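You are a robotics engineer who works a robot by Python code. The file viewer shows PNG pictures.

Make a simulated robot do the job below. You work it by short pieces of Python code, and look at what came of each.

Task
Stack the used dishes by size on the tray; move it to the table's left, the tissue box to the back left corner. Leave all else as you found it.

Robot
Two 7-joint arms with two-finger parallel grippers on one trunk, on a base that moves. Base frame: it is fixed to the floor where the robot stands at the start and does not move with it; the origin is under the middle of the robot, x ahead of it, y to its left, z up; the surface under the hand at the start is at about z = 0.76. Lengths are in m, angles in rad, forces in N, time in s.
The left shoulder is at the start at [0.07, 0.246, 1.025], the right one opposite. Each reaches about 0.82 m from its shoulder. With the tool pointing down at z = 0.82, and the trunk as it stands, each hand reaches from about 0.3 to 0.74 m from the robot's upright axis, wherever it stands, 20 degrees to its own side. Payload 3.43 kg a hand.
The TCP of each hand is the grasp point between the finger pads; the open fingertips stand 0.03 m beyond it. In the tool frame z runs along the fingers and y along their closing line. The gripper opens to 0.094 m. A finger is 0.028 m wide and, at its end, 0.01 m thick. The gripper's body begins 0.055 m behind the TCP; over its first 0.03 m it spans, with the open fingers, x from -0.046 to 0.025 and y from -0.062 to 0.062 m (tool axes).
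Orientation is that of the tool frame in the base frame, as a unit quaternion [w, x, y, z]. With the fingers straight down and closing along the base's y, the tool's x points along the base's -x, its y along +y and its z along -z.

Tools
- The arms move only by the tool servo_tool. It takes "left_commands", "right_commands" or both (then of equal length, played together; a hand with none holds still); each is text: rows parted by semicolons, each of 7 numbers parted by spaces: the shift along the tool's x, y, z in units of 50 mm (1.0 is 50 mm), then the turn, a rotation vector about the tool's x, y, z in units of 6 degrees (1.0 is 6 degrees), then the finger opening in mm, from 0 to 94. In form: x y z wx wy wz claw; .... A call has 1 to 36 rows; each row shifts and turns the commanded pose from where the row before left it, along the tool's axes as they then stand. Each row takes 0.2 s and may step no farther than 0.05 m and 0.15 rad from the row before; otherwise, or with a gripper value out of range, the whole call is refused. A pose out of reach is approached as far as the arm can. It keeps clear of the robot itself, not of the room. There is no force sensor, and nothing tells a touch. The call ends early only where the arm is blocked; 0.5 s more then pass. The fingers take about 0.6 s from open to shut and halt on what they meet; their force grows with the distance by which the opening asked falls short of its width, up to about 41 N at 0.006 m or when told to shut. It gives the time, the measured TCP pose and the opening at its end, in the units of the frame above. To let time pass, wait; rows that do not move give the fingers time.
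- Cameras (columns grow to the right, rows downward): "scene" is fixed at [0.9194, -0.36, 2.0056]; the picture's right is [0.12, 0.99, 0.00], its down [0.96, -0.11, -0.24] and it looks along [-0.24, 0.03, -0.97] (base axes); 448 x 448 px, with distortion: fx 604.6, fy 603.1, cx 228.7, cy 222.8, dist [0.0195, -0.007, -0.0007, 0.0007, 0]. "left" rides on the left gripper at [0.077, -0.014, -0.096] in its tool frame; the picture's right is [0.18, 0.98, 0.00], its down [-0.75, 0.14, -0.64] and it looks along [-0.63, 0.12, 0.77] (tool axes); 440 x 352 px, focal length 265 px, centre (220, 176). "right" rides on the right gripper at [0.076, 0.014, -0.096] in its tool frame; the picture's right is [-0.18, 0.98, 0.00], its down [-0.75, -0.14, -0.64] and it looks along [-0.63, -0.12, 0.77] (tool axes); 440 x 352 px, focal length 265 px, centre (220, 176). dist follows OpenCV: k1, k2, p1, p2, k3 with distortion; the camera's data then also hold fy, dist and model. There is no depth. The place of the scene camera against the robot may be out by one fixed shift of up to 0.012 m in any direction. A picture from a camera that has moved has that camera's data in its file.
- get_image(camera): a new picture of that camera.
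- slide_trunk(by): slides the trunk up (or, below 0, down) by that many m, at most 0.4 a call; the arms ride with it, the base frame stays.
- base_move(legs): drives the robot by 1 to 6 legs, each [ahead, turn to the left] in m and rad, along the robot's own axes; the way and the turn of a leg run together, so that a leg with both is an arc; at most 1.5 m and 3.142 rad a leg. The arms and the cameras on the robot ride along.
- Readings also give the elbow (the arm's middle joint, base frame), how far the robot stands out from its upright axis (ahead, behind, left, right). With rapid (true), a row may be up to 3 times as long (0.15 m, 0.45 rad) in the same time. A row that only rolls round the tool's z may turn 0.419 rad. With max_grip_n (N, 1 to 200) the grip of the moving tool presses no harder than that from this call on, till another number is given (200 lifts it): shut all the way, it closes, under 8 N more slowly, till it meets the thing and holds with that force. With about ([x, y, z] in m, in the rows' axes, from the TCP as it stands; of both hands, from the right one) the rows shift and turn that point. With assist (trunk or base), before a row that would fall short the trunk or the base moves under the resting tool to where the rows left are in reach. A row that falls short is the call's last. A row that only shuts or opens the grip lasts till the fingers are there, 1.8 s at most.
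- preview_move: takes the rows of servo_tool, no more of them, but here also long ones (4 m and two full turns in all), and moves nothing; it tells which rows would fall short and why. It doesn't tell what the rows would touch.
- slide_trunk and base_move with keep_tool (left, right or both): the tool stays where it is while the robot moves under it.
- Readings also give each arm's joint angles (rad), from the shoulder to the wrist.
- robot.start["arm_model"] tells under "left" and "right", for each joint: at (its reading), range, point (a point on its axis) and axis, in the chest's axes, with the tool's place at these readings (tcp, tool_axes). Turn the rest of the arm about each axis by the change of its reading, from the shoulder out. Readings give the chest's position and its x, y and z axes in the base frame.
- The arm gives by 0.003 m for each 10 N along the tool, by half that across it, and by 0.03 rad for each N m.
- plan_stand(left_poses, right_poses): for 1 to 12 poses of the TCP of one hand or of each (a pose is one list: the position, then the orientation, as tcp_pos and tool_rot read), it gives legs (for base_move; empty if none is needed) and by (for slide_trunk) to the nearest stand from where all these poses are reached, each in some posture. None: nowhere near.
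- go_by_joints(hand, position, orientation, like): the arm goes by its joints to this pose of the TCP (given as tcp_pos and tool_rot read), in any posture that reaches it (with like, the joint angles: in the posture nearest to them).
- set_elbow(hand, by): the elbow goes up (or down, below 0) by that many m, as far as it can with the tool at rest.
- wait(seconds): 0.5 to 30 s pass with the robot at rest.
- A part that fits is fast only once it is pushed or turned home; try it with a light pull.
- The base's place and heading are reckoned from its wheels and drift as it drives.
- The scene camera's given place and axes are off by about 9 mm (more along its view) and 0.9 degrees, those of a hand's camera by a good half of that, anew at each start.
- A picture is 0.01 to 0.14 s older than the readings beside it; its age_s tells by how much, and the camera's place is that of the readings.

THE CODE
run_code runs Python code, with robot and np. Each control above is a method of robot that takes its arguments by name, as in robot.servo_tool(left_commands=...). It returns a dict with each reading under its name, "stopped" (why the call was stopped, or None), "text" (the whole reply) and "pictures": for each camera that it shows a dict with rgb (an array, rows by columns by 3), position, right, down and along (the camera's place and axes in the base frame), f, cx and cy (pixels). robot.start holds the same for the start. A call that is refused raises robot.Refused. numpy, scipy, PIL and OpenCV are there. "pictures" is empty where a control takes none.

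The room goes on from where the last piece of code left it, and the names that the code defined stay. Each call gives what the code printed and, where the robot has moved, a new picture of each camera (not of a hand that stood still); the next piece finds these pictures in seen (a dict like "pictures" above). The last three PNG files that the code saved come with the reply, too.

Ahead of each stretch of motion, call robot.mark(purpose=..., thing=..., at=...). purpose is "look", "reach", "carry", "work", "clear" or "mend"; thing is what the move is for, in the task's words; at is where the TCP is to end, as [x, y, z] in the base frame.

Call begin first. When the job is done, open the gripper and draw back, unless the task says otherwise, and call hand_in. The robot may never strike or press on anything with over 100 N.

Request:
begin()

```text
The code runs in /workdir/runs/start0.
clock: 0.0
left_tcp_pos: [0.4704, 0.0034, 0.9186]
left_tool_rot: [0.0, 0.0, 1.0, 0.0]
left_opening: 0.0938
left_joint angles: [2.114, 0.274, 1.19, 1.609, 1.607, 1.628, -2.452]
left_elbow: [0.3204, 0.2996, 1.162]
right_tcp_pos: [0.3642, -0.3407, 0.9192]
right_tool_rot: [0.0, 0.0, 1.0, -0.001]
right_opening: 0.0942
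right_joint angles: [2.96, -0.34, -0.454, 2.269, 0.78, -1.07, -0.447]
right_elbow: [0.1459, -0.1624, 1.2942]
trunk travel left (down, up): [-0.605, 0.235]
robot x, y, heading: [-0.0036, -0.0026, -0.0]
stands out: [0.531, 0.272, 0.368, 0.402]
chest position: [0.0012, -0.0006, 1.0244]
chest axes: [[1.0, 0.0, -0.0001], [0.0, 1.0, 0.0001], [0.0001, -0.0001, 1.0]]
at 0 s; pictures: scene, right, left
```

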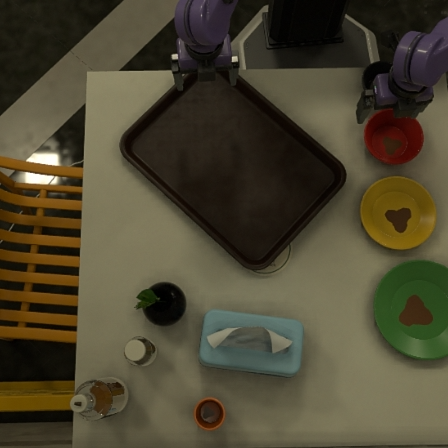

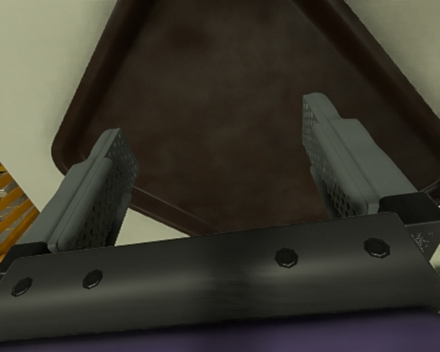

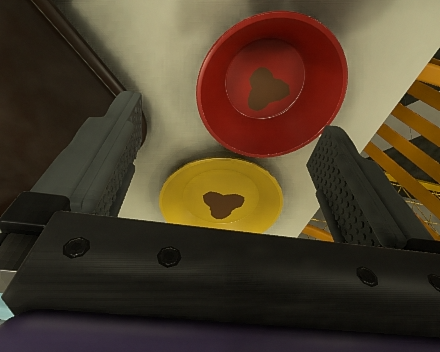

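```python
from PIL import Image
import cv2, os
print(robot.start.keys())
P=robot.start['pictures']
for k,v in P.items():
    print(k,{a:b for a,b in v.items() if a!='rgb'})
print(robot.start['arm_model'])
def save(p,name,s=3,crop=None,gamma=0.7):
    im=p['rgb']
    if crop: im=im[crop[1]:crop[3],crop[0]:crop[2]]
    im=(255*(im/255.)**gamma).astype(np.uint8)
    im=cv2.resize(im,None,fx=s,fy=s,interpolation=cv2.INTER_CUBIC)
    Image.fromarray(im).save(name)
save(P['scene'],'s.png',3);save(P['left'],'l.png',3);save(P['right'],'r.png',3)
```

```text
dict_keys(['stopped', 'text', 'clock', 'left_tcp_pos', 'left_tool_rot', 'left_opening', 'left_joint angles', 'left_elbow', 'right_tcp_pos', 'right_tool_rot', 'right_opening', 'right_joint angles', 'right_elbow', 'trunk travel left (down, up)', 'robot x, y, heading', 'stands out', 'chest position', 'chest axes', 'pictures', 'arm_model'])
scene {'position': array([ 0.9194, -0.36  ,  2.0056]), 'right': array([0.1165, 0.9932, 0.    ]), 'down': array([ 0.9632, -0.113 , -0.244 ]), 'along': array([-0.2423,  0.0284, -0.9698]), 'f': 604.6, 'cx': 228.7, 'cy': 222.8, 'fy': 603.1, 'dist': array([ 0.0195, -0.007 , -0.0007,  0.0007,  0.    ]), 'model': 'radial', 'age_s': 0.13}
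right {'position': array([ 0.2882, -0.325 ,  1.0159]), 'right': array([ 1.847e-01,  9.828e-01, -5.000e-04]), 'down': array([ 0.7532, -0.1412,  0.6424]), 'along': array([ 0.6313, -0.1191, -0.7663]), 'f': 265.2, 'cx': 220.0, 'cy': 176.0, 'age_s': 0.121}
left {'position': array([ 0.3953, -0.0113,  1.0158]), 'right': array([-1.834e-01,  9.830e-01, -7.000e-04]), 'down': array([0.7535, 0.141 , 0.6421]), 'along': array([ 0.6313,  0.1173, -0.7666]), 'f': 265.2, 'cx': 220.0, 'cy': 176.0, 'age_s': 0.118}
{'left': {'at': [2.11429, 0.27489, 1.19014, 1.60937, 1.60762, 1.62874, -2.45184], 'range': [[-1.15192, 2.96706], [-0.40143, 2.56563], [-2.56563, 2.56563], [0.03491, 2.51327], [-2.86234, 2.86234], [-2.86234, 2.86234], [-3.00197, 3.00197]], 'point': [[0.0699, 0.1771, 0.0001], [0.0699, 0.2463, 0.0001], [0.1414, 0.2699, 0.0433], [0.3205, 0.2984, 0.1387], [0.3856, 0.2087, 0.1311], [0.471, 0.0033, 0.0841], [0.4711, 0.0033, 0.0291]], 'axis': [[0.0, -1.0, 0.0001], [-0.5173, 0.0, 0.8558], [-0.8237, -0.2714, -0.4978], [0.394, 0.3575, -0.8467], [-0.3758, 0.9034, 0.2066], [0.5505, 0.6682, 0.5005], [-0.0006, -0.0001, 1.0]], 'slides': [False, False, False, False, False, False, False], 'tcp': [0.4711, 0.0033, -0.1059], 'tool_axes': [[-1.0, -0.0004, -0.0006], [-0.0004, 1.0, 0.0001], [0.0006, 0.0001, -1.0]]}, 'right': {'at': [2.96008, -0.34051, -0.45396, 2.26928, 0.78051, -1.07006, -0.44698], 'range': [[-1.15192, 2.96706], [-0.40143, 2.56563], [-2.56563, 2.56563], [0.03491, 2.51327], [-2.86234, 2.86234], [-2.86234, 2.86234], [-3.00197, 3.00197]], 'point': [[0.0699, -0.177, 0.0001], [0.0699, -0.2462, 0.0001], [0.0846, -0.2172, 0.0806], [0.1461, -0.1618, 0.268], [0.2302, -0.2189, 0.2234], [0.3639, -0.3398, 0.0847], [0.364, -0.3398, 0.0297]], 'axis': [[0.0, -1.0, 0.0001], [0.9836, 0.0, -0.1804], [0.17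, 0.3341, 0.9271], [0.3772, 0.8471, -0.3744], [0.5878, -0.5314, -0.61], [-0.3741, -0.7809, -0.5002], [0.0002, 0.0, -1.0]], 'slides': [False, False, False, False, False, False, False], 'tcp': [0.364, -0.3398, -0.1053], 'tool_axes': [[-1.0, -0.0001, -0.0002], [-0.0001, 1.0, 0.0], [0.0002, 0.0, -1.0]]}}
at 0 s; pictures: s.png, l.png, r.png
```

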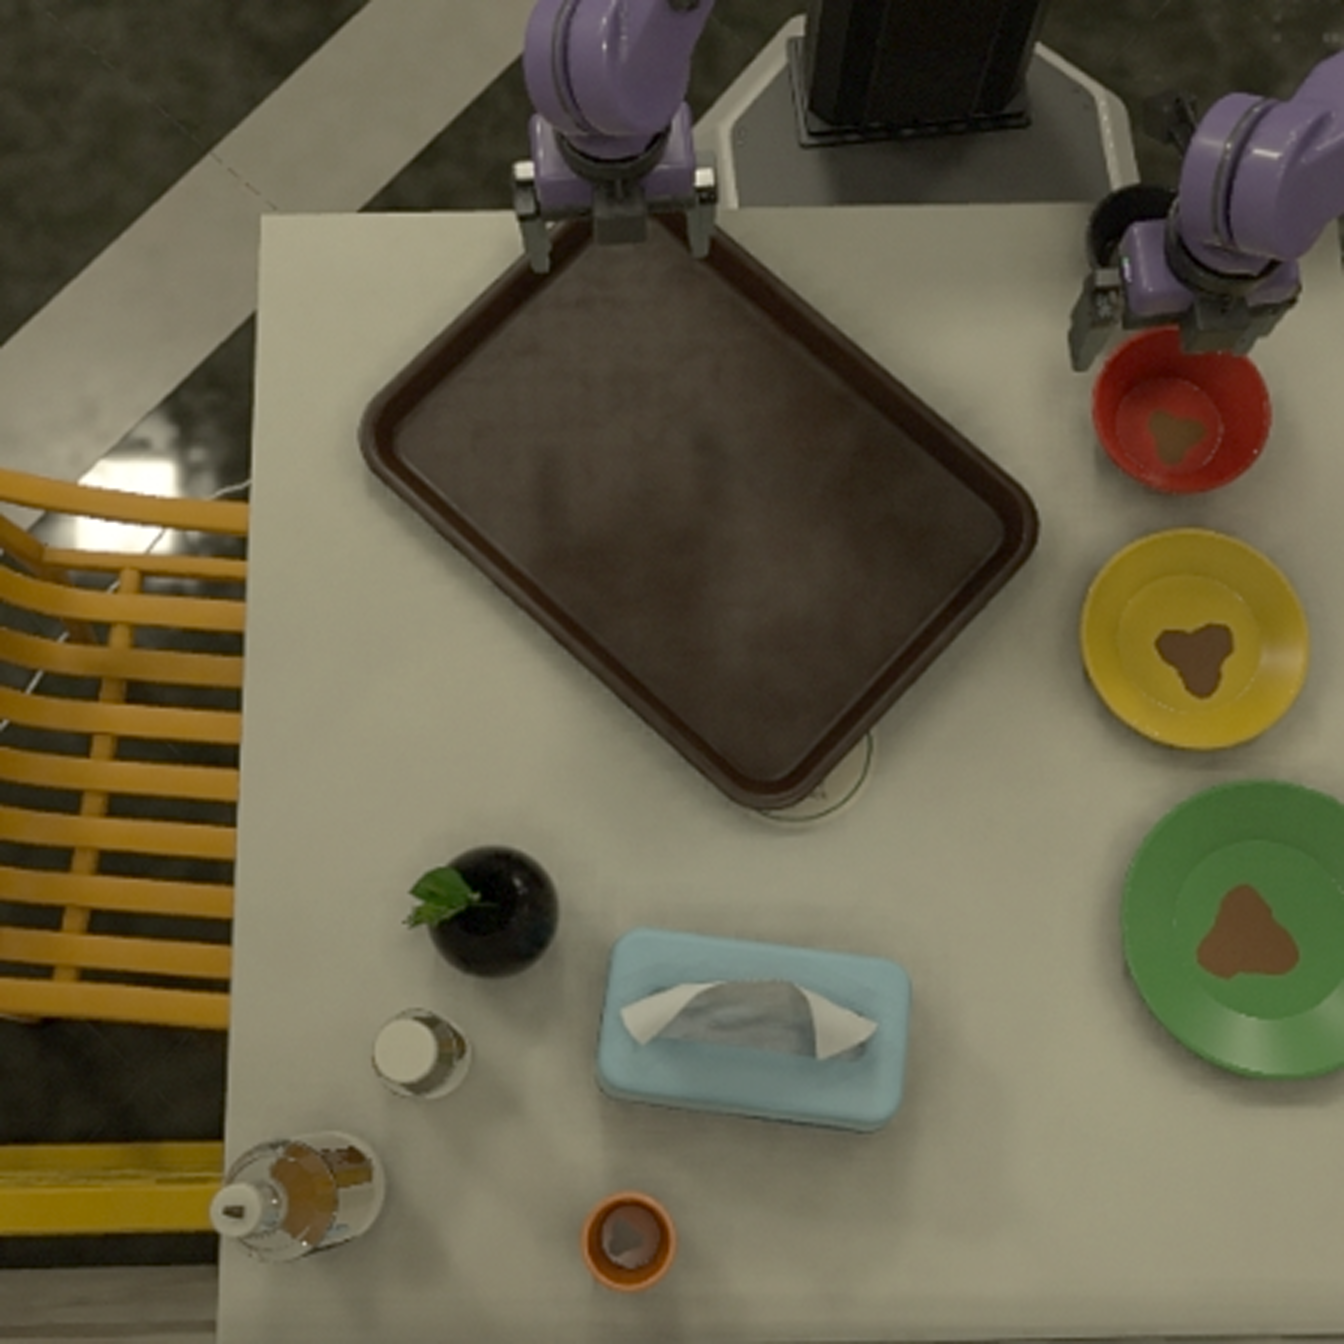

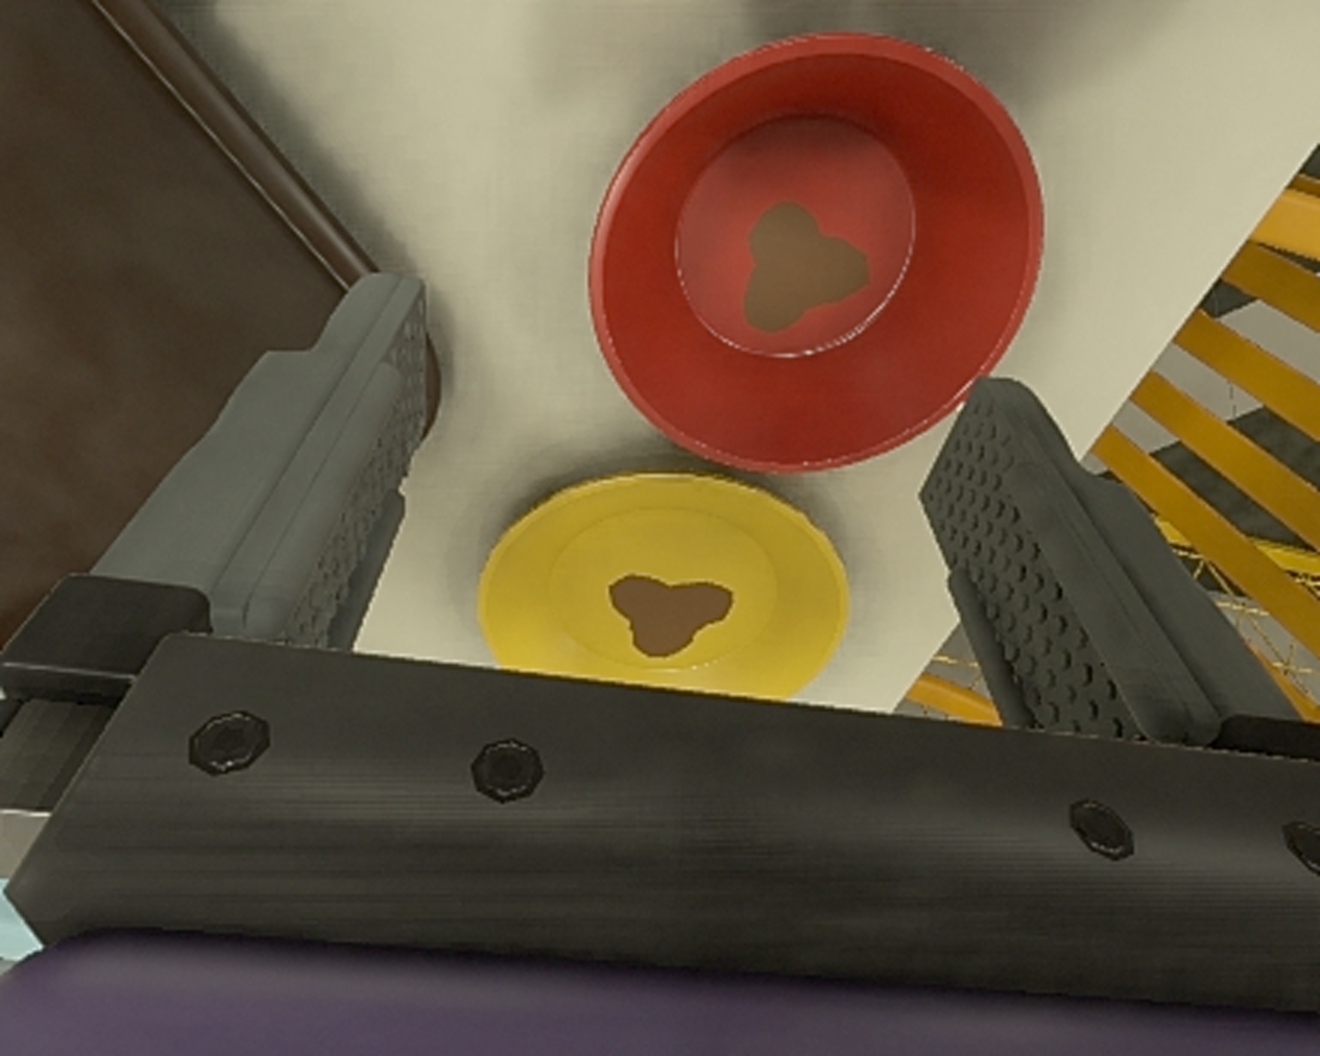

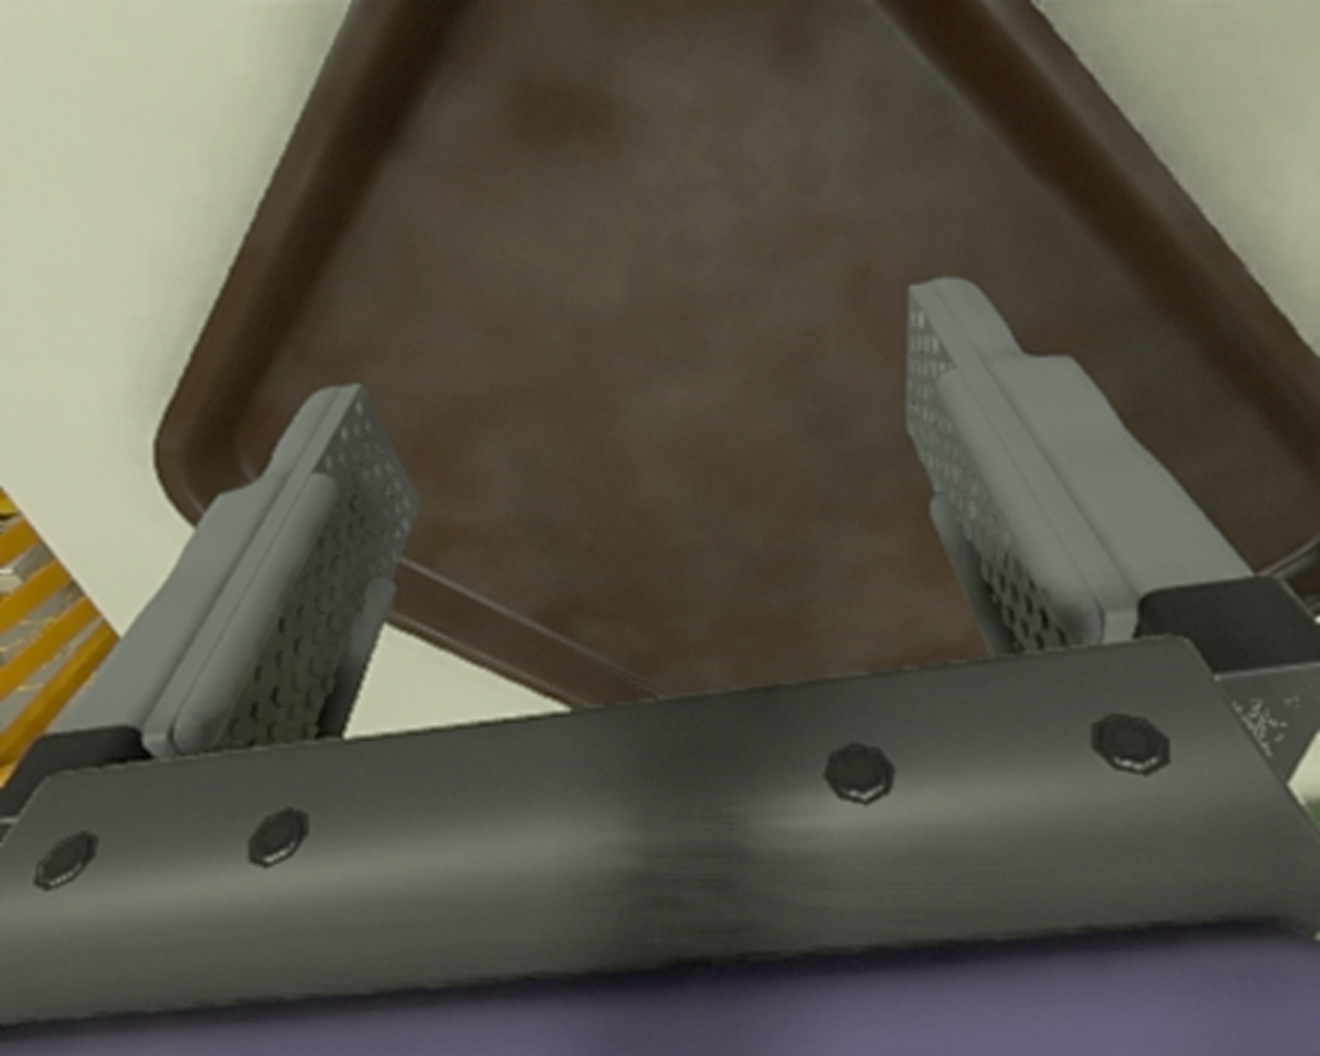

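```python
def ray(p,u,v):
    if 'dist' in p:
        K=np.array([[p['f'],0,p['cx']],[0,p.get('fy',p['f']),p['cy']],[0,0,1]])
        xy=cv2.undistortPoints(np.array([[[u,v]]],float),K,np.array(p['dist']))[0,0]
    else:
        xy=((u-p['cx'])/p['f'],(v-p['cy'])/p['f'])
    d=xy[0]*np.array(p['right'])+xy[1]*np.array(p['down'])+np.array(p['along'])
    return np.array(p['position']),d/np.linalg.norm(d)
def onz(p,u,v,z):
    o,d=ray(p,u,v); return o+d*(z-o[2])/d[2]
def proj(p,X):
    X=np.atleast_2d(X)-np.array(p['position'])
    x=X@np.array(p['right']);y=X@np.array(p['down']);z=X@np.array(p['along'])
    x=x/z;y=y/z
    if 'dist' in p:
        k1,k2,p1,p2,k3=p['dist'];r2=x*x+y*y
        f=1+k1*r2+k2*r2**2+k3*r2**3
        x,y=x*f+2*p1*x*y+p2*(r2+2*x*x),y*f+p1*(r2+2*y*y)+2*p2*x*y
    return np.c_[x*p['f']+p['cx'],y*p.get('fy',p['f'])+p['cy']]
def tri(*a):
    A=np.zeros((3,3));b=np.zeros(3)
    rs=[ray(*q) for q in a]
    for o,d in rs:
        M=np.eye(3)-np.outer(d,d);A+=M;b+=M@o
    X=np.linalg.solve(A,b)
    return X,[np.linalg.norm(np.cross(X-o,d)) for o,d in rs]
np.set_printoptions(precision=4,suppress=True)
S0=P['scene'];L0=P['left'];R0=P['right']
def s3(u): return (u+0.5)/3-0.5
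for n,(u,v,z) in dict(tFR=(262,213,.76),tFm=(1080,203,.76),tBR=(216,1343,.76),tB=(1340,1336,.76),
  red=(1182,410,.81),yel=(1195,638,.78),grn=(1270,930,.785),blk=(1135,232,.82),cup=(630,1240,.83),tis=(755,1028,.83),
  coaster=(800,752,.76),vase=(492,910,.8),shaker=(425,1055,.78),bottle=(330,1180,.76),
  tr1=(360,435,.78),tr2=(770,808,.78),tr3=(1040,525,.78)).items():
    print(n,onz(S0,s3(u),s3(v),z))
for u,v in [(1319,145),(895,712)]: print('left edge',onz(L0,s3(u),s3(v),.76))
print('red stain',tri((S0,s3(1175),s3(436)),(L0,s3(797),s3(266))))
print('yel stain',tri((S0,s3(1197),s3(657)),(L0,s3(667),s3(610))))
save(S0,'a.png',10,(340,30,448,140),0.5);save(S0,'b.png',12,(170,375,250,448),0.7);save(S0,'c.png',12,(230,220,310,295),0.8)
```

```text
tFR [ 0.2175 -0.6007  0.76  ]
tFm [0.2813 0.0134 0.76  ]
tBR [ 1.0195 -0.6783  0.76  ]
tB [1.0991 0.0429 0.76  ]
red [0.474  0.0426 0.81  ]
yel [0.6321 0.0308 0.78  ]
grn [0.8386 0.0414 0.785 ]
blk [0.3393 0.0306 0.82  ]
cup [ 0.9839 -0.4032  0.83  ]
tis [ 0.865  -0.3102  0.83  ]
coaster [ 0.6768 -0.252   0.76  ]
vase [ 0.7669 -0.4724  0.8   ]
shaker [ 0.8547 -0.5269  0.78  ]
bottle [ 0.9269 -0.5984  0.76  ]
tr1 [ 0.4126 -0.5376  0.78  ]
tr2 [ 0.7171 -0.2792  0.78  ]
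tr3 [ 0.5371 -0.0629  0.78  ]
left edge [0.4228 0.1935 0.76  ]
left edge [0.7055 0.17   0.76  ]
red stain (array([0.4808, 0.0461, 0.7768]), [np.float64(0.0008572250564561096), np.float64(0.0008572250564561559)])
yel stain (array([0.6433, 0.0355, 0.7688]), [np.float64(0.0021810606571242377), np.float64(0.002181060657124172)])
at 0 s; pictures: a.png, b.png, c.png
```

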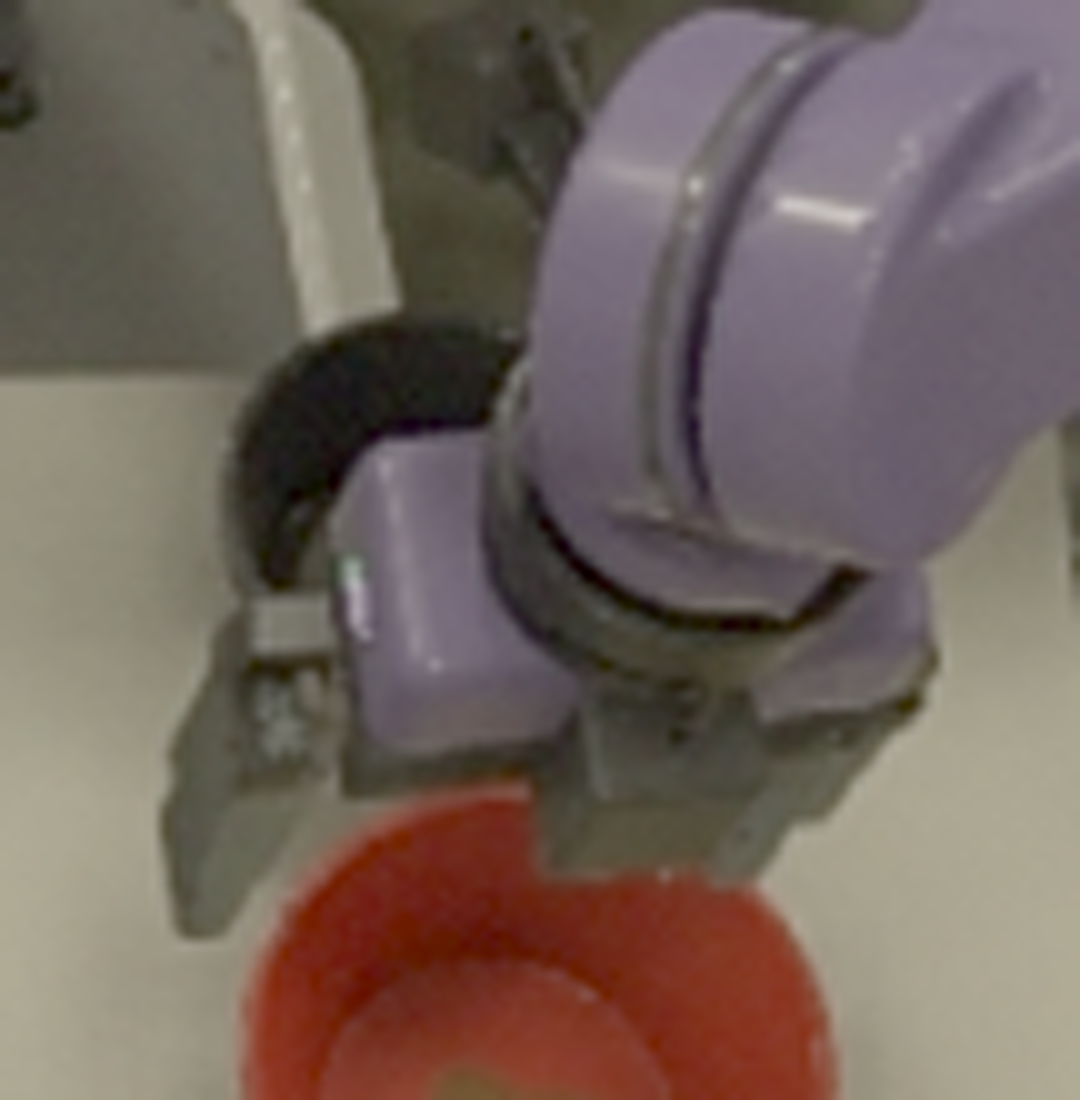

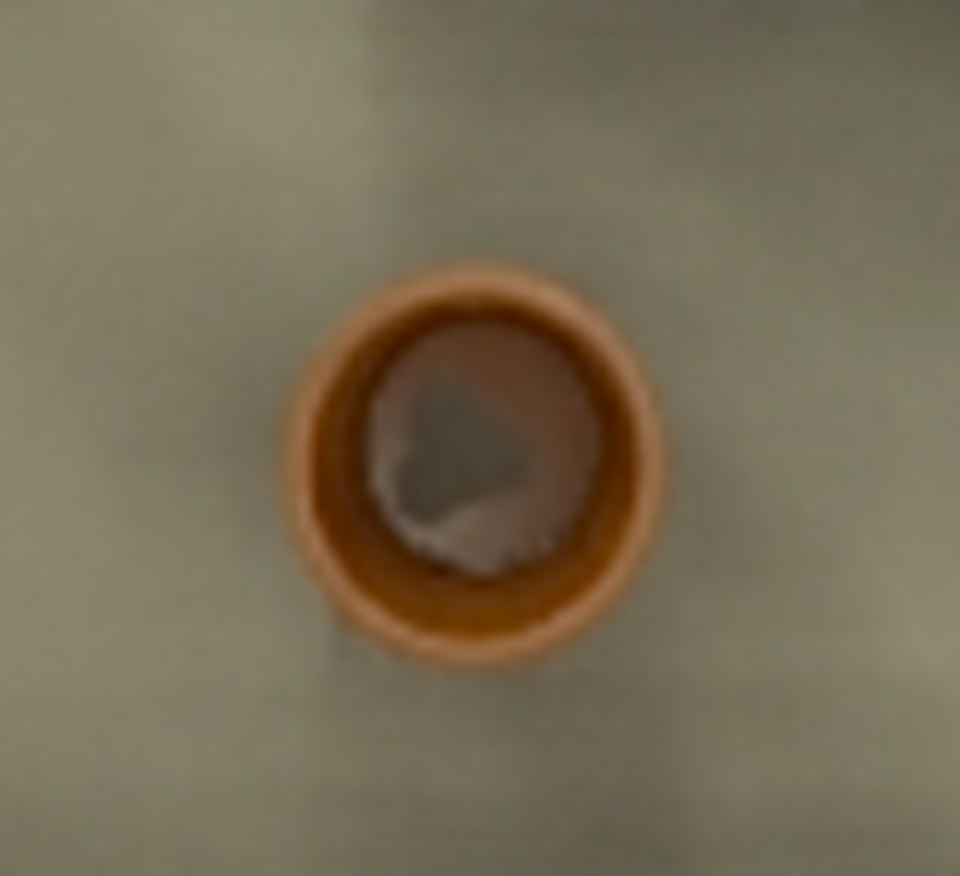

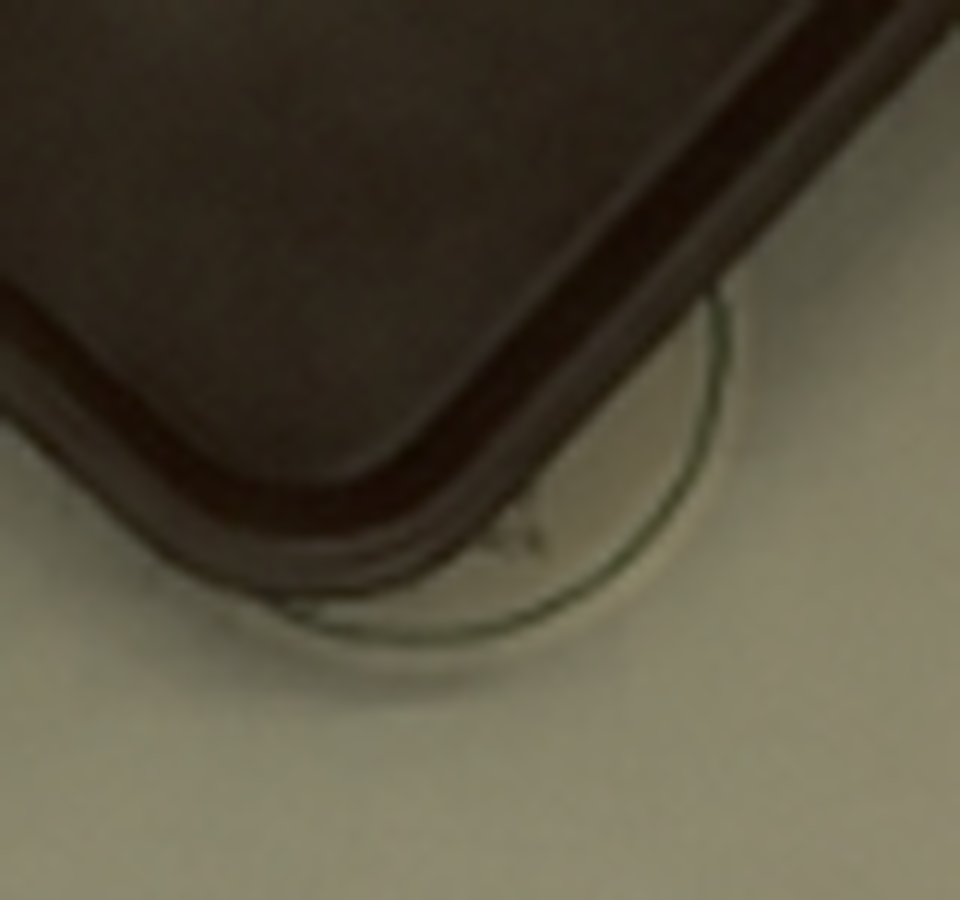

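```python
save(L0,'a.png',8,(150,145,295,245),1.0);save(S0,'b.png',7,(350,170,448,370),0.8);save(S0,'c.png',8,(190,300,315,390),0.8)
```

```text
at 0 s; pictures: a.png, b.png, c.png
```

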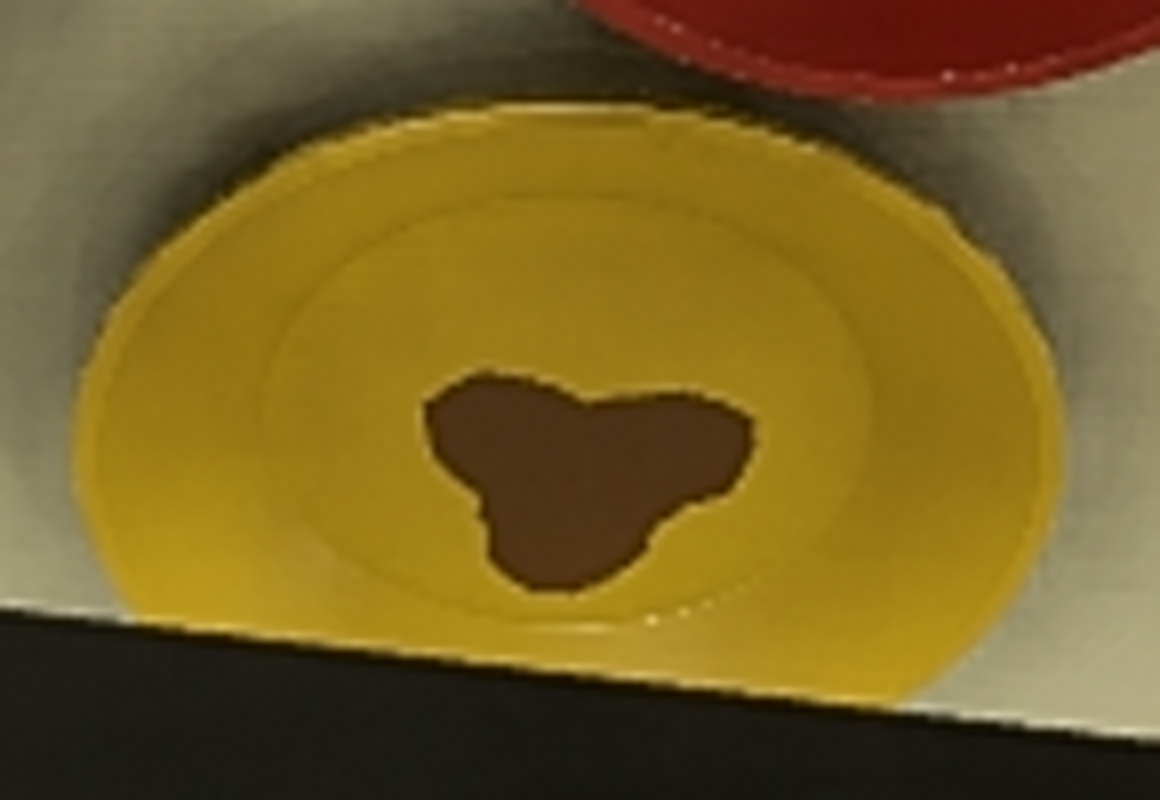

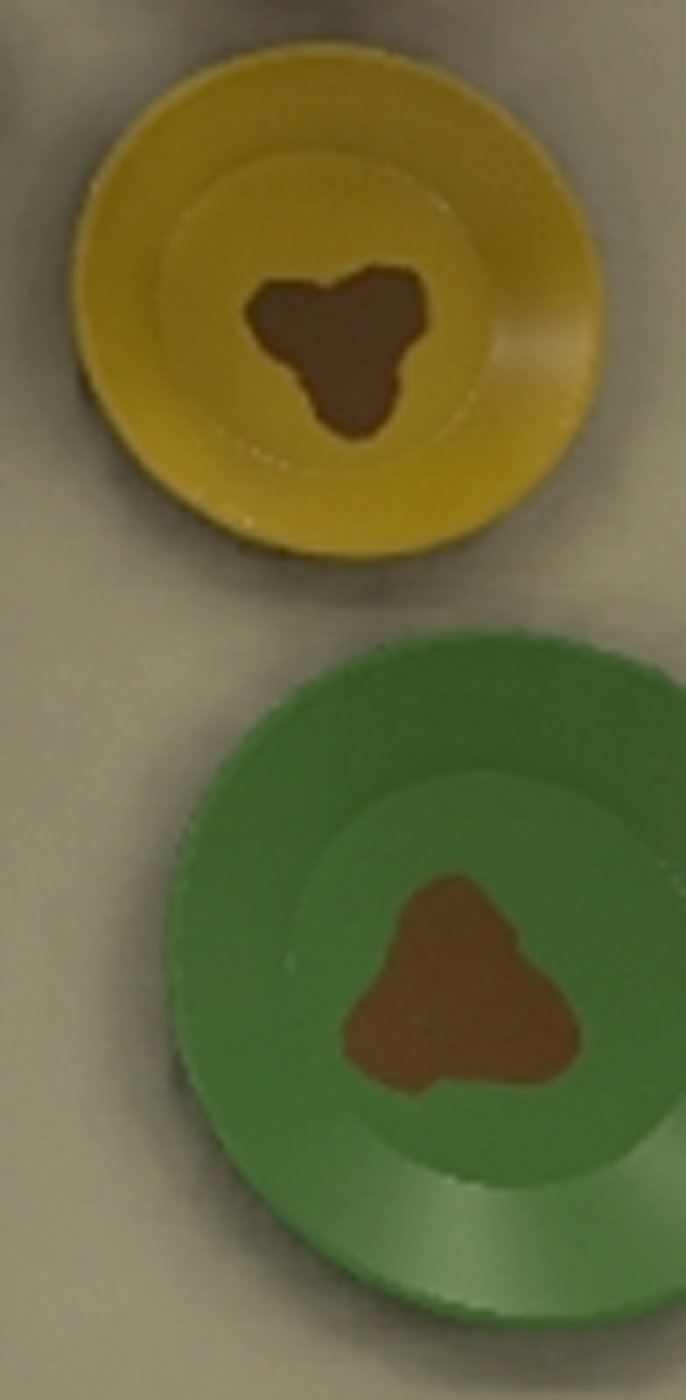

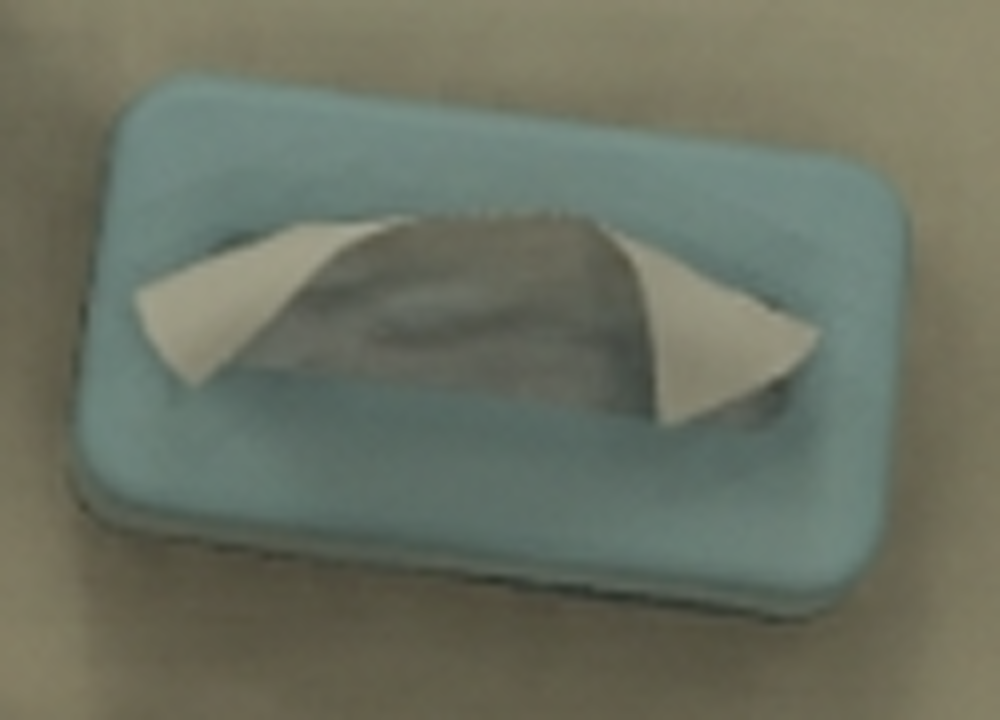

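```python
from scipy.optimize import least_squares
from scipy.spatial.transform import Rotation as Rot
def px(pts,s,crop=(0,0)):
    return (np.array(pts,float)+0.5)/s-0.5+np.array(crop[:2])
def rays(p,uv):
    uv=np.atleast_2d(np.array(uv,float))
    if 'dist' in p:
        K=np.array([[p['f'],0,p['cx']],[0,p.get('fy',p['f']),p['cy']],[0,0,1]])
        xy=cv2.undistortPoints(uv[:,None,:].copy(),K,np.array(p['dist']))[:,0]
    else: xy=(uv-[p['cx'],p['cy']])/p['f']
    d=xy[:,:1]*np.array(p['right'])+xy[:,1:]*np.array(p['down'])+np.array(p['along'])
    return np.array(p['position']),d/np.linalg.norm(d,axis=1)[:,None]
def onzs(p,uv,z):
    o,d=rays(p,uv); return o+d*((z-o[2])/d[:,2])[:,None]
def circ_res(p,uv,c):
    X=onzs(p,uv,c[2]); return (np.hypot(X[:,0]-c[0],X[:,1]-c[1])-c[3])/np.linalg.norm(X-p['position'],axis=1)*p['f']
def fitc(obs,c0,z=None):
    def f(c):
        cc=c if z is None else [c[0],c[1],z,c[3]]
        return np.concatenate([circ_res(p,uv,cc) for p,uv in obs]+([[c[2]-z]] if z is not None else []))
    r=least_squares(f,c0,loss='soft_l1',x_scale=0.01); return r.x,np.sqrt(np.mean(r.fun**2))
def colmask(p,col):
    h=cv2.cvtColor(p['rgb'],cv2.COLOR_RGB2HSV).astype(int);H,S,V=h[...,0],h[...,1],h[...,2]
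    if col=='red': m=((H<7)|(H>170))&(S>130)&(V>30)
    if col=='yel': m=(H>18)&(H<32)&(S>150)&(V>50)
    if col=='grn': m=(H>42)&(H<80)&(S>70)&(V>25)
    if col=='org': m=(H>6)&(H<19)&(S>120)&(V>40)
    if col=='blu': m=(H>70)&(H<110)&(S>25)&(V>40)
    return m.astype(np.uint8)
def contour(p,col,seed=None):
    m=colmask(p,col)
    m=cv2.morphologyEx(m,cv2.MORPH_CLOSE,np.ones((3,3),np.uint8))
    m4=cv2.resize(cv2.GaussianBlur(m.astype(np.float32),(0,0),0.8),None,fx=4,fy=4,interpolation=cv2.INTER_LINEAR)>0.5
    cs,_=cv2.findContours(m4.astype(np.uint8),cv2.RETR_EXTERNAL,cv2.CHAIN_APPROX_NONE)
    if seed is None: c=max(cs,key=cv2.contourArea)
    else: c=max(cs,key=lambda c:cv2.pointPolygonTest(c,(seed[0]*4.,seed[1]*4.),True))
    c=px(c[::6,0],4);h,w=m.shape
    return c[(c[:,0]>1)&(c[:,0]<w-2)&(c[:,1]>1)&(c[:,1]<h-2)]
yS=contour(S0,'yel',(398,200));yL=contour(L0,'yel',(220,180));yL=yL[yL[:,1]<215]
rS=contour(S0,'red');rS=rS[(rS[:,1]>122)|(rS[:,0]<385)];rL=contour(L0,'red')
gS=contour(S0,'grn',(410,280))
yfL=px([(265,400),(290,310),(380,232),(480,200),(570,193),(680,207),(790,262),(850,330),(874,410),(850,490),(780,565),(685,612),(560,628),(440,605),(330,535)],8,(150,145))
yfS=px([(157,300),(185,205),(250,160),(320,148),(400,170),(445,207),(492,310),(475,410),(400,465),(290,464),(235,440),(175,370)],7,(350,170))
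gfS=px([(291,962),(310,875),(380,800),(490,769),(600,800),(672,865),(620,1160),(520,1190),(450,1180),(350,1115)],7,(350,170))
rfL=px([(676,250),(700,170),(760,122),(815,113),(880,140),(914,215),(895,290),(850,337),(790,356),(720,335)],3)
print('yel rim',fitc([(S0,yS),(L0,yL)],[.63,.03,.78,.075]))
print('yel floor',fitc([(S0,yfS),(L0,yfL)],[.63,.03,.77,.045]))
print('red rim',fitc([(S0,rS),(L0,rL)],[.47,.04,.81,.06]))
for z in (.765,.77,.775): print('red floor',fitc([(L0,rfL)],[.47,.04,.77,.03],z), 'grn floor',fitc([(S0,gfS)],[.84,.04,.77,.06],z),'yel floor',fitc([(L0,yfL)],[.63,.04,.77,.06],z))
for z in (.78,.785,.79,.795,.80): print('grn',fitc([(S0,gS)],[.84,.04,.78,.1],z),'yel L',fitc([(L0,yL)],[.63,.03,.78,.075],z))
for z in (.80,.81,.82,.83): print('red L',fitc([(L0,rL)],[.47,.04,.81,.06],z))
```

```text
yel rim (array([0.6344, 0.0328, 0.784 , 0.0781]), np.float64(1.5922943238337441))
yel floor (array([0.6338, 0.033 , 0.7708, 0.0494]), np.float64(1.0987745980710786))
red rim (array([0.4751, 0.0445, 0.8094, 0.0596]), np.float64(0.8853863391064549))
red floor (array([0.4791, 0.047 , 0.765 , 0.038 ]), np.float64(0.4001933440488653)) grn floor (array([0.8358, 0.0447, 0.765 , 0.0612]), np.float64(0.15988564726573265)) yel floor (array([0.6394, 0.0348, 0.765 , 0.0502]), np.float64(0.4124487108589301))
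red floor (array([0.4774, 0.0459, 0.77  , 0.0372]), np.float64(0.40019334505600085)) grn floor (array([0.8361, 0.043 , 0.77  , 0.0609]), np.float64(0.15988564678144382)) yel floor (array([0.6345, 0.0339, 0.77  , 0.0492]), np.float64(0.4124487099710343))
red floor (array([0.4758, 0.0447, 0.775 , 0.0365]), np.float64(0.4001933439198928)) grn floor (array([0.8364, 0.0414, 0.775 , 0.0607]), np.float64(0.1598856474744559)) yel floor (array([0.6296, 0.0329, 0.775 , 0.0482]), np.float64(0.41244870894822977))
grn (array([0.8363, 0.0439, 0.78  , 0.1005]), np.float64(0.19029305749658051)) yel L (array([0.6377, 0.0345, 0.78  , 0.0785]), np.float64(0.45180290119573))
grn (array([0.8366, 0.0422, 0.785 , 0.1001]), np.float64(0.190293057499345)) yel L (array([0.6325, 0.0336, 0.785 , 0.0768]), np.float64(0.4518029011964332))
grn (array([0.837 , 0.0406, 0.79  , 0.0996]), np.float64(0.19029305749720113)) yel L (array([0.6274, 0.0326, 0.79  , 0.0751]), np.float64(0.4518029011965074))
grn (array([0.8373, 0.0389, 0.795 , 0.0992]), np.float64(0.19029305752247175)) yel L (array([0.6223, 0.0316, 0.795 , 0.0735]), np.float64(0.4518029011965578))
grn (array([0.8376, 0.0373, 0.8   , 0.0988]), np.float64(0.19029305754309814)) yel L (array([0.6171, 0.0306, 0.8   , 0.0718]), np.float64(0.4518029011967055))
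red L (array([0.4787, 0.0472, 0.8   , 0.0623]), np.float64(0.44574133526095117))
red L (array([0.4749, 0.0444, 0.81  , 0.0594]), np.float64(0.44574133502130003))
red L (array([0.471 , 0.0417, 0.82  , 0.0565]), np.float64(0.44574133526987364))
red L (array([0.4671, 0.039 , 0.83  , 0.0536]), np.float64(0.44574133527551807))
at 0 s; pictures: none, as the robot has not moved
```

```python
from scipy.spatial.transform import Slerp
AM=robot.start['arm_model']
def q2R(q): return Rot.from_quat([q[1],q[2],q[3],q[0]]).as_matrix()
def R2q(R):
    q=Rot.from_matrix(R).as_quat(); return [float(q[3]),float(q[0]),float(q[1]),float(q[2])]
def fk(h,q,full=False):
    m=AM[h];R=np.eye(3);t=np.zeros(3);pts=[];axs=[]
    for i in range(7):
        a=np.array(m['axis'][i]);a=a/np.linalg.norm(a);p=np.array(m['point'][i])
        pts.append(R@p+t);axs.append(R@a)
        Ri=Rot.from_rotvec(a*(q[i]-m['at'][i])).as_matrix()
        t=R@(p-Ri@p)+t;R=R@Ri
    P=R@np.array(m['tcp'])+t;T=R@np.array(m['tool_axes']).T
    return (P,T,np.array(pts),np.array(axs)) if full else (P,T)
def chest(base=(0,0,0),z=1.0244):
    return np.array([base[0],base[1],z]),Rot.from_euler('z',base[2]).as_matrix()
def ik(h,P,T,q0,ch=None,it=60,marg=0.03):
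    c,C=ch if ch is not None else chest()
    P=C.T@(np.array(P)-c);T=C.T@T
    q=np.array(q0,float);rg=np.array(AM[h]['range']);lo=rg[:,0]+marg;hi=rg[:,1]-marg
    for k in range(it):
        p,t,pts,axs=fk(h,q,True)
        e=np.r_[P-p,0.25*Rot.from_matrix(T@t.T).as_rotvec()]
        if np.linalg.norm(e)<2e-4: break
        J=np.r_[np.cross(axs,p-pts).T,0.25*axs.T]
        act=np.ones(7,bool)
        for _ in range(3):
            Ja=J*act;dq=Ja.T@np.linalg.solve(Ja@Ja.T+1e-4*np.eye(6),e)
            bad=((q<=lo)&(dq<0))|((q>=hi)&(dq>0))
            if not bad.any():break
            act&=~bad
        dq*=min(1,0.3/max(1e-9,abs(dq).max()))
        q=np.clip(q+dq,lo,hi)
    return q,np.linalg.norm(e)
def toolR(head,pitch,roll=0):
    "head: azimuth that the fingers point to; pitch below horizontal; roll 0 = camera below/behind, closing line level"
    a,b,r=np.radians([head,pitch,roll])
    z=np.array([np.cos(a)*np.cos(b),np.sin(a)*np.cos(b),-np.sin(b)]);y=np.array([-np.sin(a),np.cos(a),0]);x=np.cross(y,z)
    return np.c_[x,y,z]@Rot.from_euler('z',r).as_matrix()
print(toolR(0,90))
ST=robot.start
CMD={h:[np.array(ST[h+'_tcp_pos']),q2R(ST[h+'_tool_rot']),94.] for h in('left','right')}
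def rows_from(start,poses):
    p,R=start[0],start[1];out=[]
    for P,T,g in poses:
        d=R.T@(np.array(P)-p)/0.05;w=Rot.from_matrix(R.T@T).as_rotvec()/np.radians(6)
        out.append(' '.join('%.4f'%v for v in np.r_[d,w])+' %.1f'%g);p,R=np.array(P),T
    return '; '.join(out)
def path(start,wps,vmax=0.04,wmax=0.13,n=None,blend=0.25,ease=True):
    "smooth path through waypoints (pos,R,grip[,speed factor]); corners are rounded"
    K=[start[:3]]+[w[:3] for w in wps];sp=[w[3] if len(w)>3 else 1 for w in wps]
    L=[max(np.linalg.norm(np.array(b[0])-a[0])/vmax,Rot.from_matrix(a[1].T@b[1]).magnitude()/wmax,0.3)/s for a,b,s in zip(K[:-1],K[1:],sp)]
    T=np.r_[0,np.cumsum(L)];sl=Slerp(T,Rot.from_matrix([k[1] for k in K]));PP=np.array([k[0] for k in K],float);G=[k[2] for k in K]
    w=1.5 if ease else 1e-3
    N=n or int(np.ceil(T[-1]+w))
    out=[]
    for i in range(1,N+1):
        t=i/N*(T[-1]+w);ts=np.clip(np.linspace(t-w,t,15),0,T[-1])
        out.append((np.array([np.interp(ts,T,PP[:,j]).mean() for j in range(3)]),sl(ts).mean().as_matrix(),float(np.interp(ts,T,G).mean())))
    return out
def track(h,q,poses,ch=None,show=True):
    worst=0;qs=[]
    for P,T,g in poses:
        q,e=ik(h,P,T,q,ch);worst=max(worst,e);qs.append(q)
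    if show:
        c,C=ch if ch is not None else chest()
        print(h,'err %.4f'%worst,'q',q,'elbow',C@fk(h,q,True)[2][3]+c)
    return q
qL=np.array(ST['left_joint angles']);qR=np.array(ST['right_joint angles'])
for z in (.25,.3,.35): print('column',onz(S0,s3(800),s3(145),z),onz(S0,s3(1030),s3(127),z),'base sides',onz(S0,s3(720),s3(190),z),onz(S0,s3(1137),s3(180),z))
print('wall foot',onz(S0,s3(0),s3(1272),0),onz(S0,s3(215),s3(1265),0))
def plate_pose(c,R,zrim,head,pitch,roll,depth,up=0):
    T=toolR(head,pitch,roll);a=np.radians(head);u=np.array([np.cos(a),np.sin(a),0])
    edge=np.array([c[0],c[1],zrim])-u*R;n=np.cross(T[:,2],np.array([-u[1],u[0],0]));n*=np.sign(n[2])
    return edge+T[:,2]*(depth-0.03)+n*up,T
for head in(-45,-60,-75):
  for roll in(90,-90):
    P1,T1=plate_pose((.836,.043),.1,.785,head,35,roll,.02)
    pa=path(CMD['left'],[(P1+[0,0,.05]-T1[:,2]*.05,T1,40),(P1,T1,30)])
    print(head,roll,len(pa),'toolx',T1[:,0]);q=track('left',qL,pa)
    P2,T2=plate_pose((.475,-.3),.1,.79,-90,35,roll,.02)
    track('left',q,path([P1,T1,0],[(P2+[0,0,.05],T2,0),(P2,T2,0)]))
```

```text
[[-1.  0.  0.]
 [ 0.  1.  0.]
 [-0.  0. -1.]]
column [-0.0833 -0.1204  0.25  ] [-0.0753  0.1279  0.25  ] base sides [-0.0404 -0.2122  0.25  ] [0.0006 0.231  0.25  ]
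column [-0.0547 -0.1273  0.3   ] [-0.0469  0.114   0.3   ] base sides [-0.0131 -0.2164  0.3   ] [0.0268 0.2142 0.3   ]
column [-0.0262 -0.1341  0.35  ] [-0.0186  0.1002  0.35  ] base sides [ 0.0143 -0.2206  0.35  ] [0.053  0.1973 0.35  ]
wall foot [ 0.9834 -1.0933  0.    ] [ 1.0032 -0.8695  0.    ]
-45 90 23 toolx [ 0.7071  0.7071 -0.    ]
left err 0.0446 q [ 1.6551 -0.3714 -0.8359  0.8357  2.4063 -1.1061 -2.972 ] elbow [0.3484 0.1617 1.0281]
left err 0.0525 q [ 1.8015  0.0213  0.9461  1.4459  0.1683 -0.3181 -2.972 ] elbow [0.3562 0.2284 1.074 ]
-45 -90 14 toolx [-0.7071 -0.7071 -0.    ]
left err 0.0002 q [ 1.3517  0.4288  1.5861  0.8515  1.9072  0.617  -2.4667] elbow [0.3391 0.3397 0.9651]
left err 0.0000 q [ 1.3958  0.1842  1.4375  1.4447  1.7712  0.5792 -2.3328] elbow [0.3548 0.2704 0.9702]
-60 90 25 toolx [ 0.866  0.5   -0.   ]
left err 0.0701 q [ 1.5684  0.069   0.1846  0.3649  1.1512 -1.0889 -2.8671] elbow [0.3591 0.2608 0.9947]
left err 0.0135 q [ 1.8015  0.0213  0.9461  1.4458  0.1684 -0.3181 -2.972 ] elbow [0.3562 0.2284 1.074 ]
-60 -90 13 toolx [-0.866 -0.5   -0.   ]
left err 0.0282 q [ 1.2057  0.2517  2.2358  0.5143  1.4171  1.0921 -2.972 ] elbow [0.3438 0.2958 0.9394]
left err 0.0218 q [ 1.0787  0.1674  1.8126  1.4457  1.2745  0.8977 -2.354 ] elbow [0.3292 0.2662 0.8936]
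-75 90 27 toolx [ 0.9659  0.2588 -0.    ]
left err 0.1007 q [ 1.5865  0.1841  0.4837  0.4309  0.8459 -1.2284 -2.933 ] elbow [0.3575 0.2857 1.0028]
left err 0.1292 q [ 1.275  -0.3714  1.4224  0.0649  0.0415 -1.5515 -2.7053] elbow [0.3165 0.1139 0.9448]
-75 -90 14 toolx [-0.9659 -0.2588 -0.    ]
left err 0.0977 q [ 1.2193  0.3388  2.1092  0.5878  1.4796  1.1328 -2.972 ] elbow [0.3395 0.3185 0.9419]
left err 0.0921 q [ 1.0824  0.1679  1.8085  1.4448  1.2803  0.8939 -2.3536] elbow [0.3296 0.2663 0.8945]
at 0 s; pictures: none, as the robot has not moved
```

```python
HIST=[]
def build(L=None,R=None,**kw):
    ps={}
    for h,w in(('left',L),('right',R)):
        if w: ps[h]=path(CMD[h],w,**kw)
    n=max(len(p) for p in ps.values())
    for h,w in(('left',L),('right',R)):
        if w and len(ps[h])<n: ps[h]=path(CMD[h],w,n=n,**kw)
    return ps
def prev(ps):
    r=robot.preview_move(**{h+'_commands':rows_from(CMD[h],p) for h,p in ps.items()});print(r['text']);return r
def run(ps,**kw):
    global ST,qL,qR
    r=robot.servo_tool(**{h+'_commands':rows_from(CMD[h],p) for h,p in ps.items()},**kw)
    ST=r;qL=np.array(r['left_joint angles']);qR=np.array(r['right_joint angles'])
    for h,p in ps.items():
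        P,T,g=p[-1];mp=np.array(r[h+'_tcp_pos']);mT=q2R(r[h+'_tool_rot'])
        print(h,'at',mp,'err',mp-P,'rot err',Rot.from_matrix(mT@T.T).as_rotvec(),'open',r[h+'_opening'],'q',np.array(r[h+'_joint angles']))
        CMD[h]=[np.array(P),T,g] if not r['stopped'] else [mp,mT,g]
    print('t',r['clock'],'stopped',r['stopped'],'chest',r['chest position'])
    return r
Pg,Tg=plate_pose((.836,.043),.1,.785,-45,35,-90,.02)
pre=Pg-Tg[:,2]*.06+[0,0,.015]
print(Pg,pre)
Tpark=toolR(30,90)
ps=build(L=[(np.array([.60,.10,.92]),Slerp([0,1],Rot.from_matrix([CMD['left'][1],Tg]))(0.6).as_matrix(),60),(pre,Tg,36)],
         R=[(np.array([.2,-.48,.90]),toolR(22,90),94),(np.array([.14,-.53,.84]),Tpark,94)])
print(len(ps['left']));track('left',qL,ps['left']);track('right',qR,ps['right'])
r=prev(ps)
```

```text
[0.7595 0.1195 0.7907] [0.7247 0.1543 0.8402]
12
left err 0.0001 q [ 1.4767  0.6733  1.4979  1.1918  1.8382  0.6036 -2.2678] elbow [0.3134 0.4037 0.9994]
right err 0.0017 q [ 2.9371  0.18   -1.3303  2.3716  0.4626 -0.6573 -1.9358] elbow [ 0.1335 -0.3264  1.2969]
right hand would fall short: row 1, 2, 3, 4, 5, 6, 7, 8, 9, 10, 11, 12 (row 1: the arm would meet the robot's body; short by 0.007 m and 0.017 rad; another posture of the arm reaches the last pose; with assist the robot looks for a place from which the rows are in reach)
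at 0 s; pictures: scene
```

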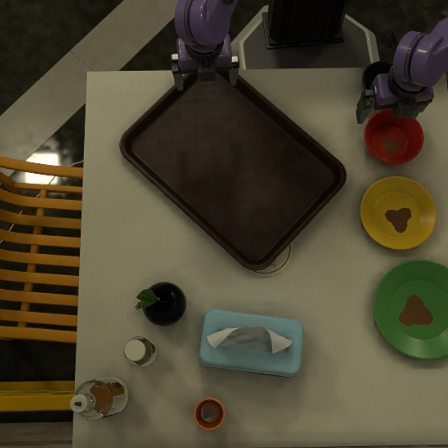

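```python
for wp in ([(np.array([.34,-.48,.92]),toolR(10,90),94),(np.array([.16,-.58,.86]),toolR(30,90),94)],
           [(np.array([.36,-.50,.90]),toolR(0,90),94),(np.array([.17,-.62,.86]),toolR(30,90),94)],
           [(np.array([.34,-.48,.90]),toolR(0,90),94),(np.array([.16,-.58,.86]),toolR(0,90),94)]):
    ps=build(R=wp);track('right',qR,ps['right']);prev(ps)
rng=np.random.default_rng(0)
def sols(h,P,T,ch=None,n=40):
    rg=np.array(AM[h]['range']);out=[]
    for i in range(n):
        q,e=ik(h,P,T,rng.uniform(rg[:,0],rg[:,1]),ch,it=80)
        if e<1e-3: out.append(q)
    return out
for q in sols('right',[.15,-.55,.85],toolR(30,90),n=25): print(q,fk('right',q,True)[2][3])
```

```text
right err 0.0001 q [ 2.9371  0.2548 -1.3104  2.168   0.4185 -0.7985 -1.7961] elbow [ 0.1327 -0.347   1.2902]
every row is in reach
right err 0.0001 q [ 2.9371  0.3653 -1.2985  2.0047  0.3764 -0.8591 -1.7262] elbow [ 0.1304 -0.3763  1.2777]
every row is in reach
right err 0.0000 q [ 2.9371  0.2549 -1.3105  2.168   0.4187 -0.7987 -1.2726] elbow [ 0.1327 -0.347   1.2902]
every row is in reach
[ 1.5804  0.0379 -1.6196  2.2892 -2.2476  1.9539 -0.3477] [ 0.3581 -0.2868  0.0045]
[ 1.9063  0.0363 -1.5317  2.2892 -2.2576  1.5665 -0.1339] [ 0.3424 -0.2864  0.0941]
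[-1.1188  0.55   -1.6408  2.2894 -0.7385 -2.543   0.1704] [-0.1372 -0.4228 -0.1029]
[-0.9812  0.5398 -1.6761  2.2894  0.0477  2.8247  1.0069] [-0.1221 -0.4204 -0.1322]
[ 2.9334  0.2005 -1.3181  2.2899  0.4493 -0.723  -1.8718] [ 0.1345 -0.332   0.2706]
at 0 s; pictures: scene
```

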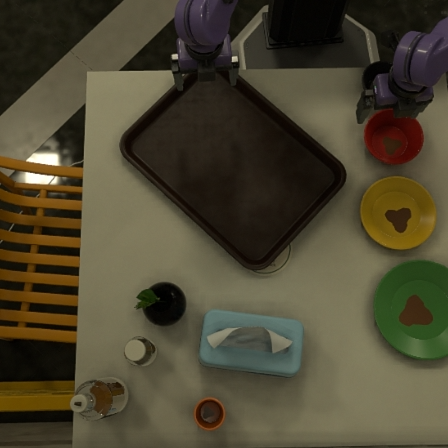

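```python
ps=build(L=[(np.array([.60,.10,.92]),Slerp([0,1],Rot.from_matrix([CMD['left'][1],Tg]))(0.6).as_matrix(),60),(pre,Tg,36)],
         R=[(np.array([.33,-.49,.92]),toolR(10,90),94),(np.array([.15,-.58,.84]),toolR(30,90),94)])
r=prev(ps)
if 'every row' in r['text']:
    robot.mark(purpose='reach',thing='green plate',at=pre.tolist())
    r=run(ps)
```

```text
every row is in reach
left at [0.7274 0.1538 0.8394] err [ 0.0027 -0.0005 -0.0008] rot err [0.0006 0.0002 0.0017] open 0.0361 q [ 1.473  0.668  1.503  1.187  1.833  0.604 -2.265]
right at [ 0.1506 -0.5771  0.8401] err [0.0006 0.0029 0.0001] rot err [ 0.0044 -0.0009 -0.0016] open 0.0942 q [ 2.742  0.262 -1.346  2.189  0.754 -0.796 -2.098]
t 3.2 stopped None chest [0.0013, -0.0006, 1.0243]
at 3 s; pictures: scene, right, left
```

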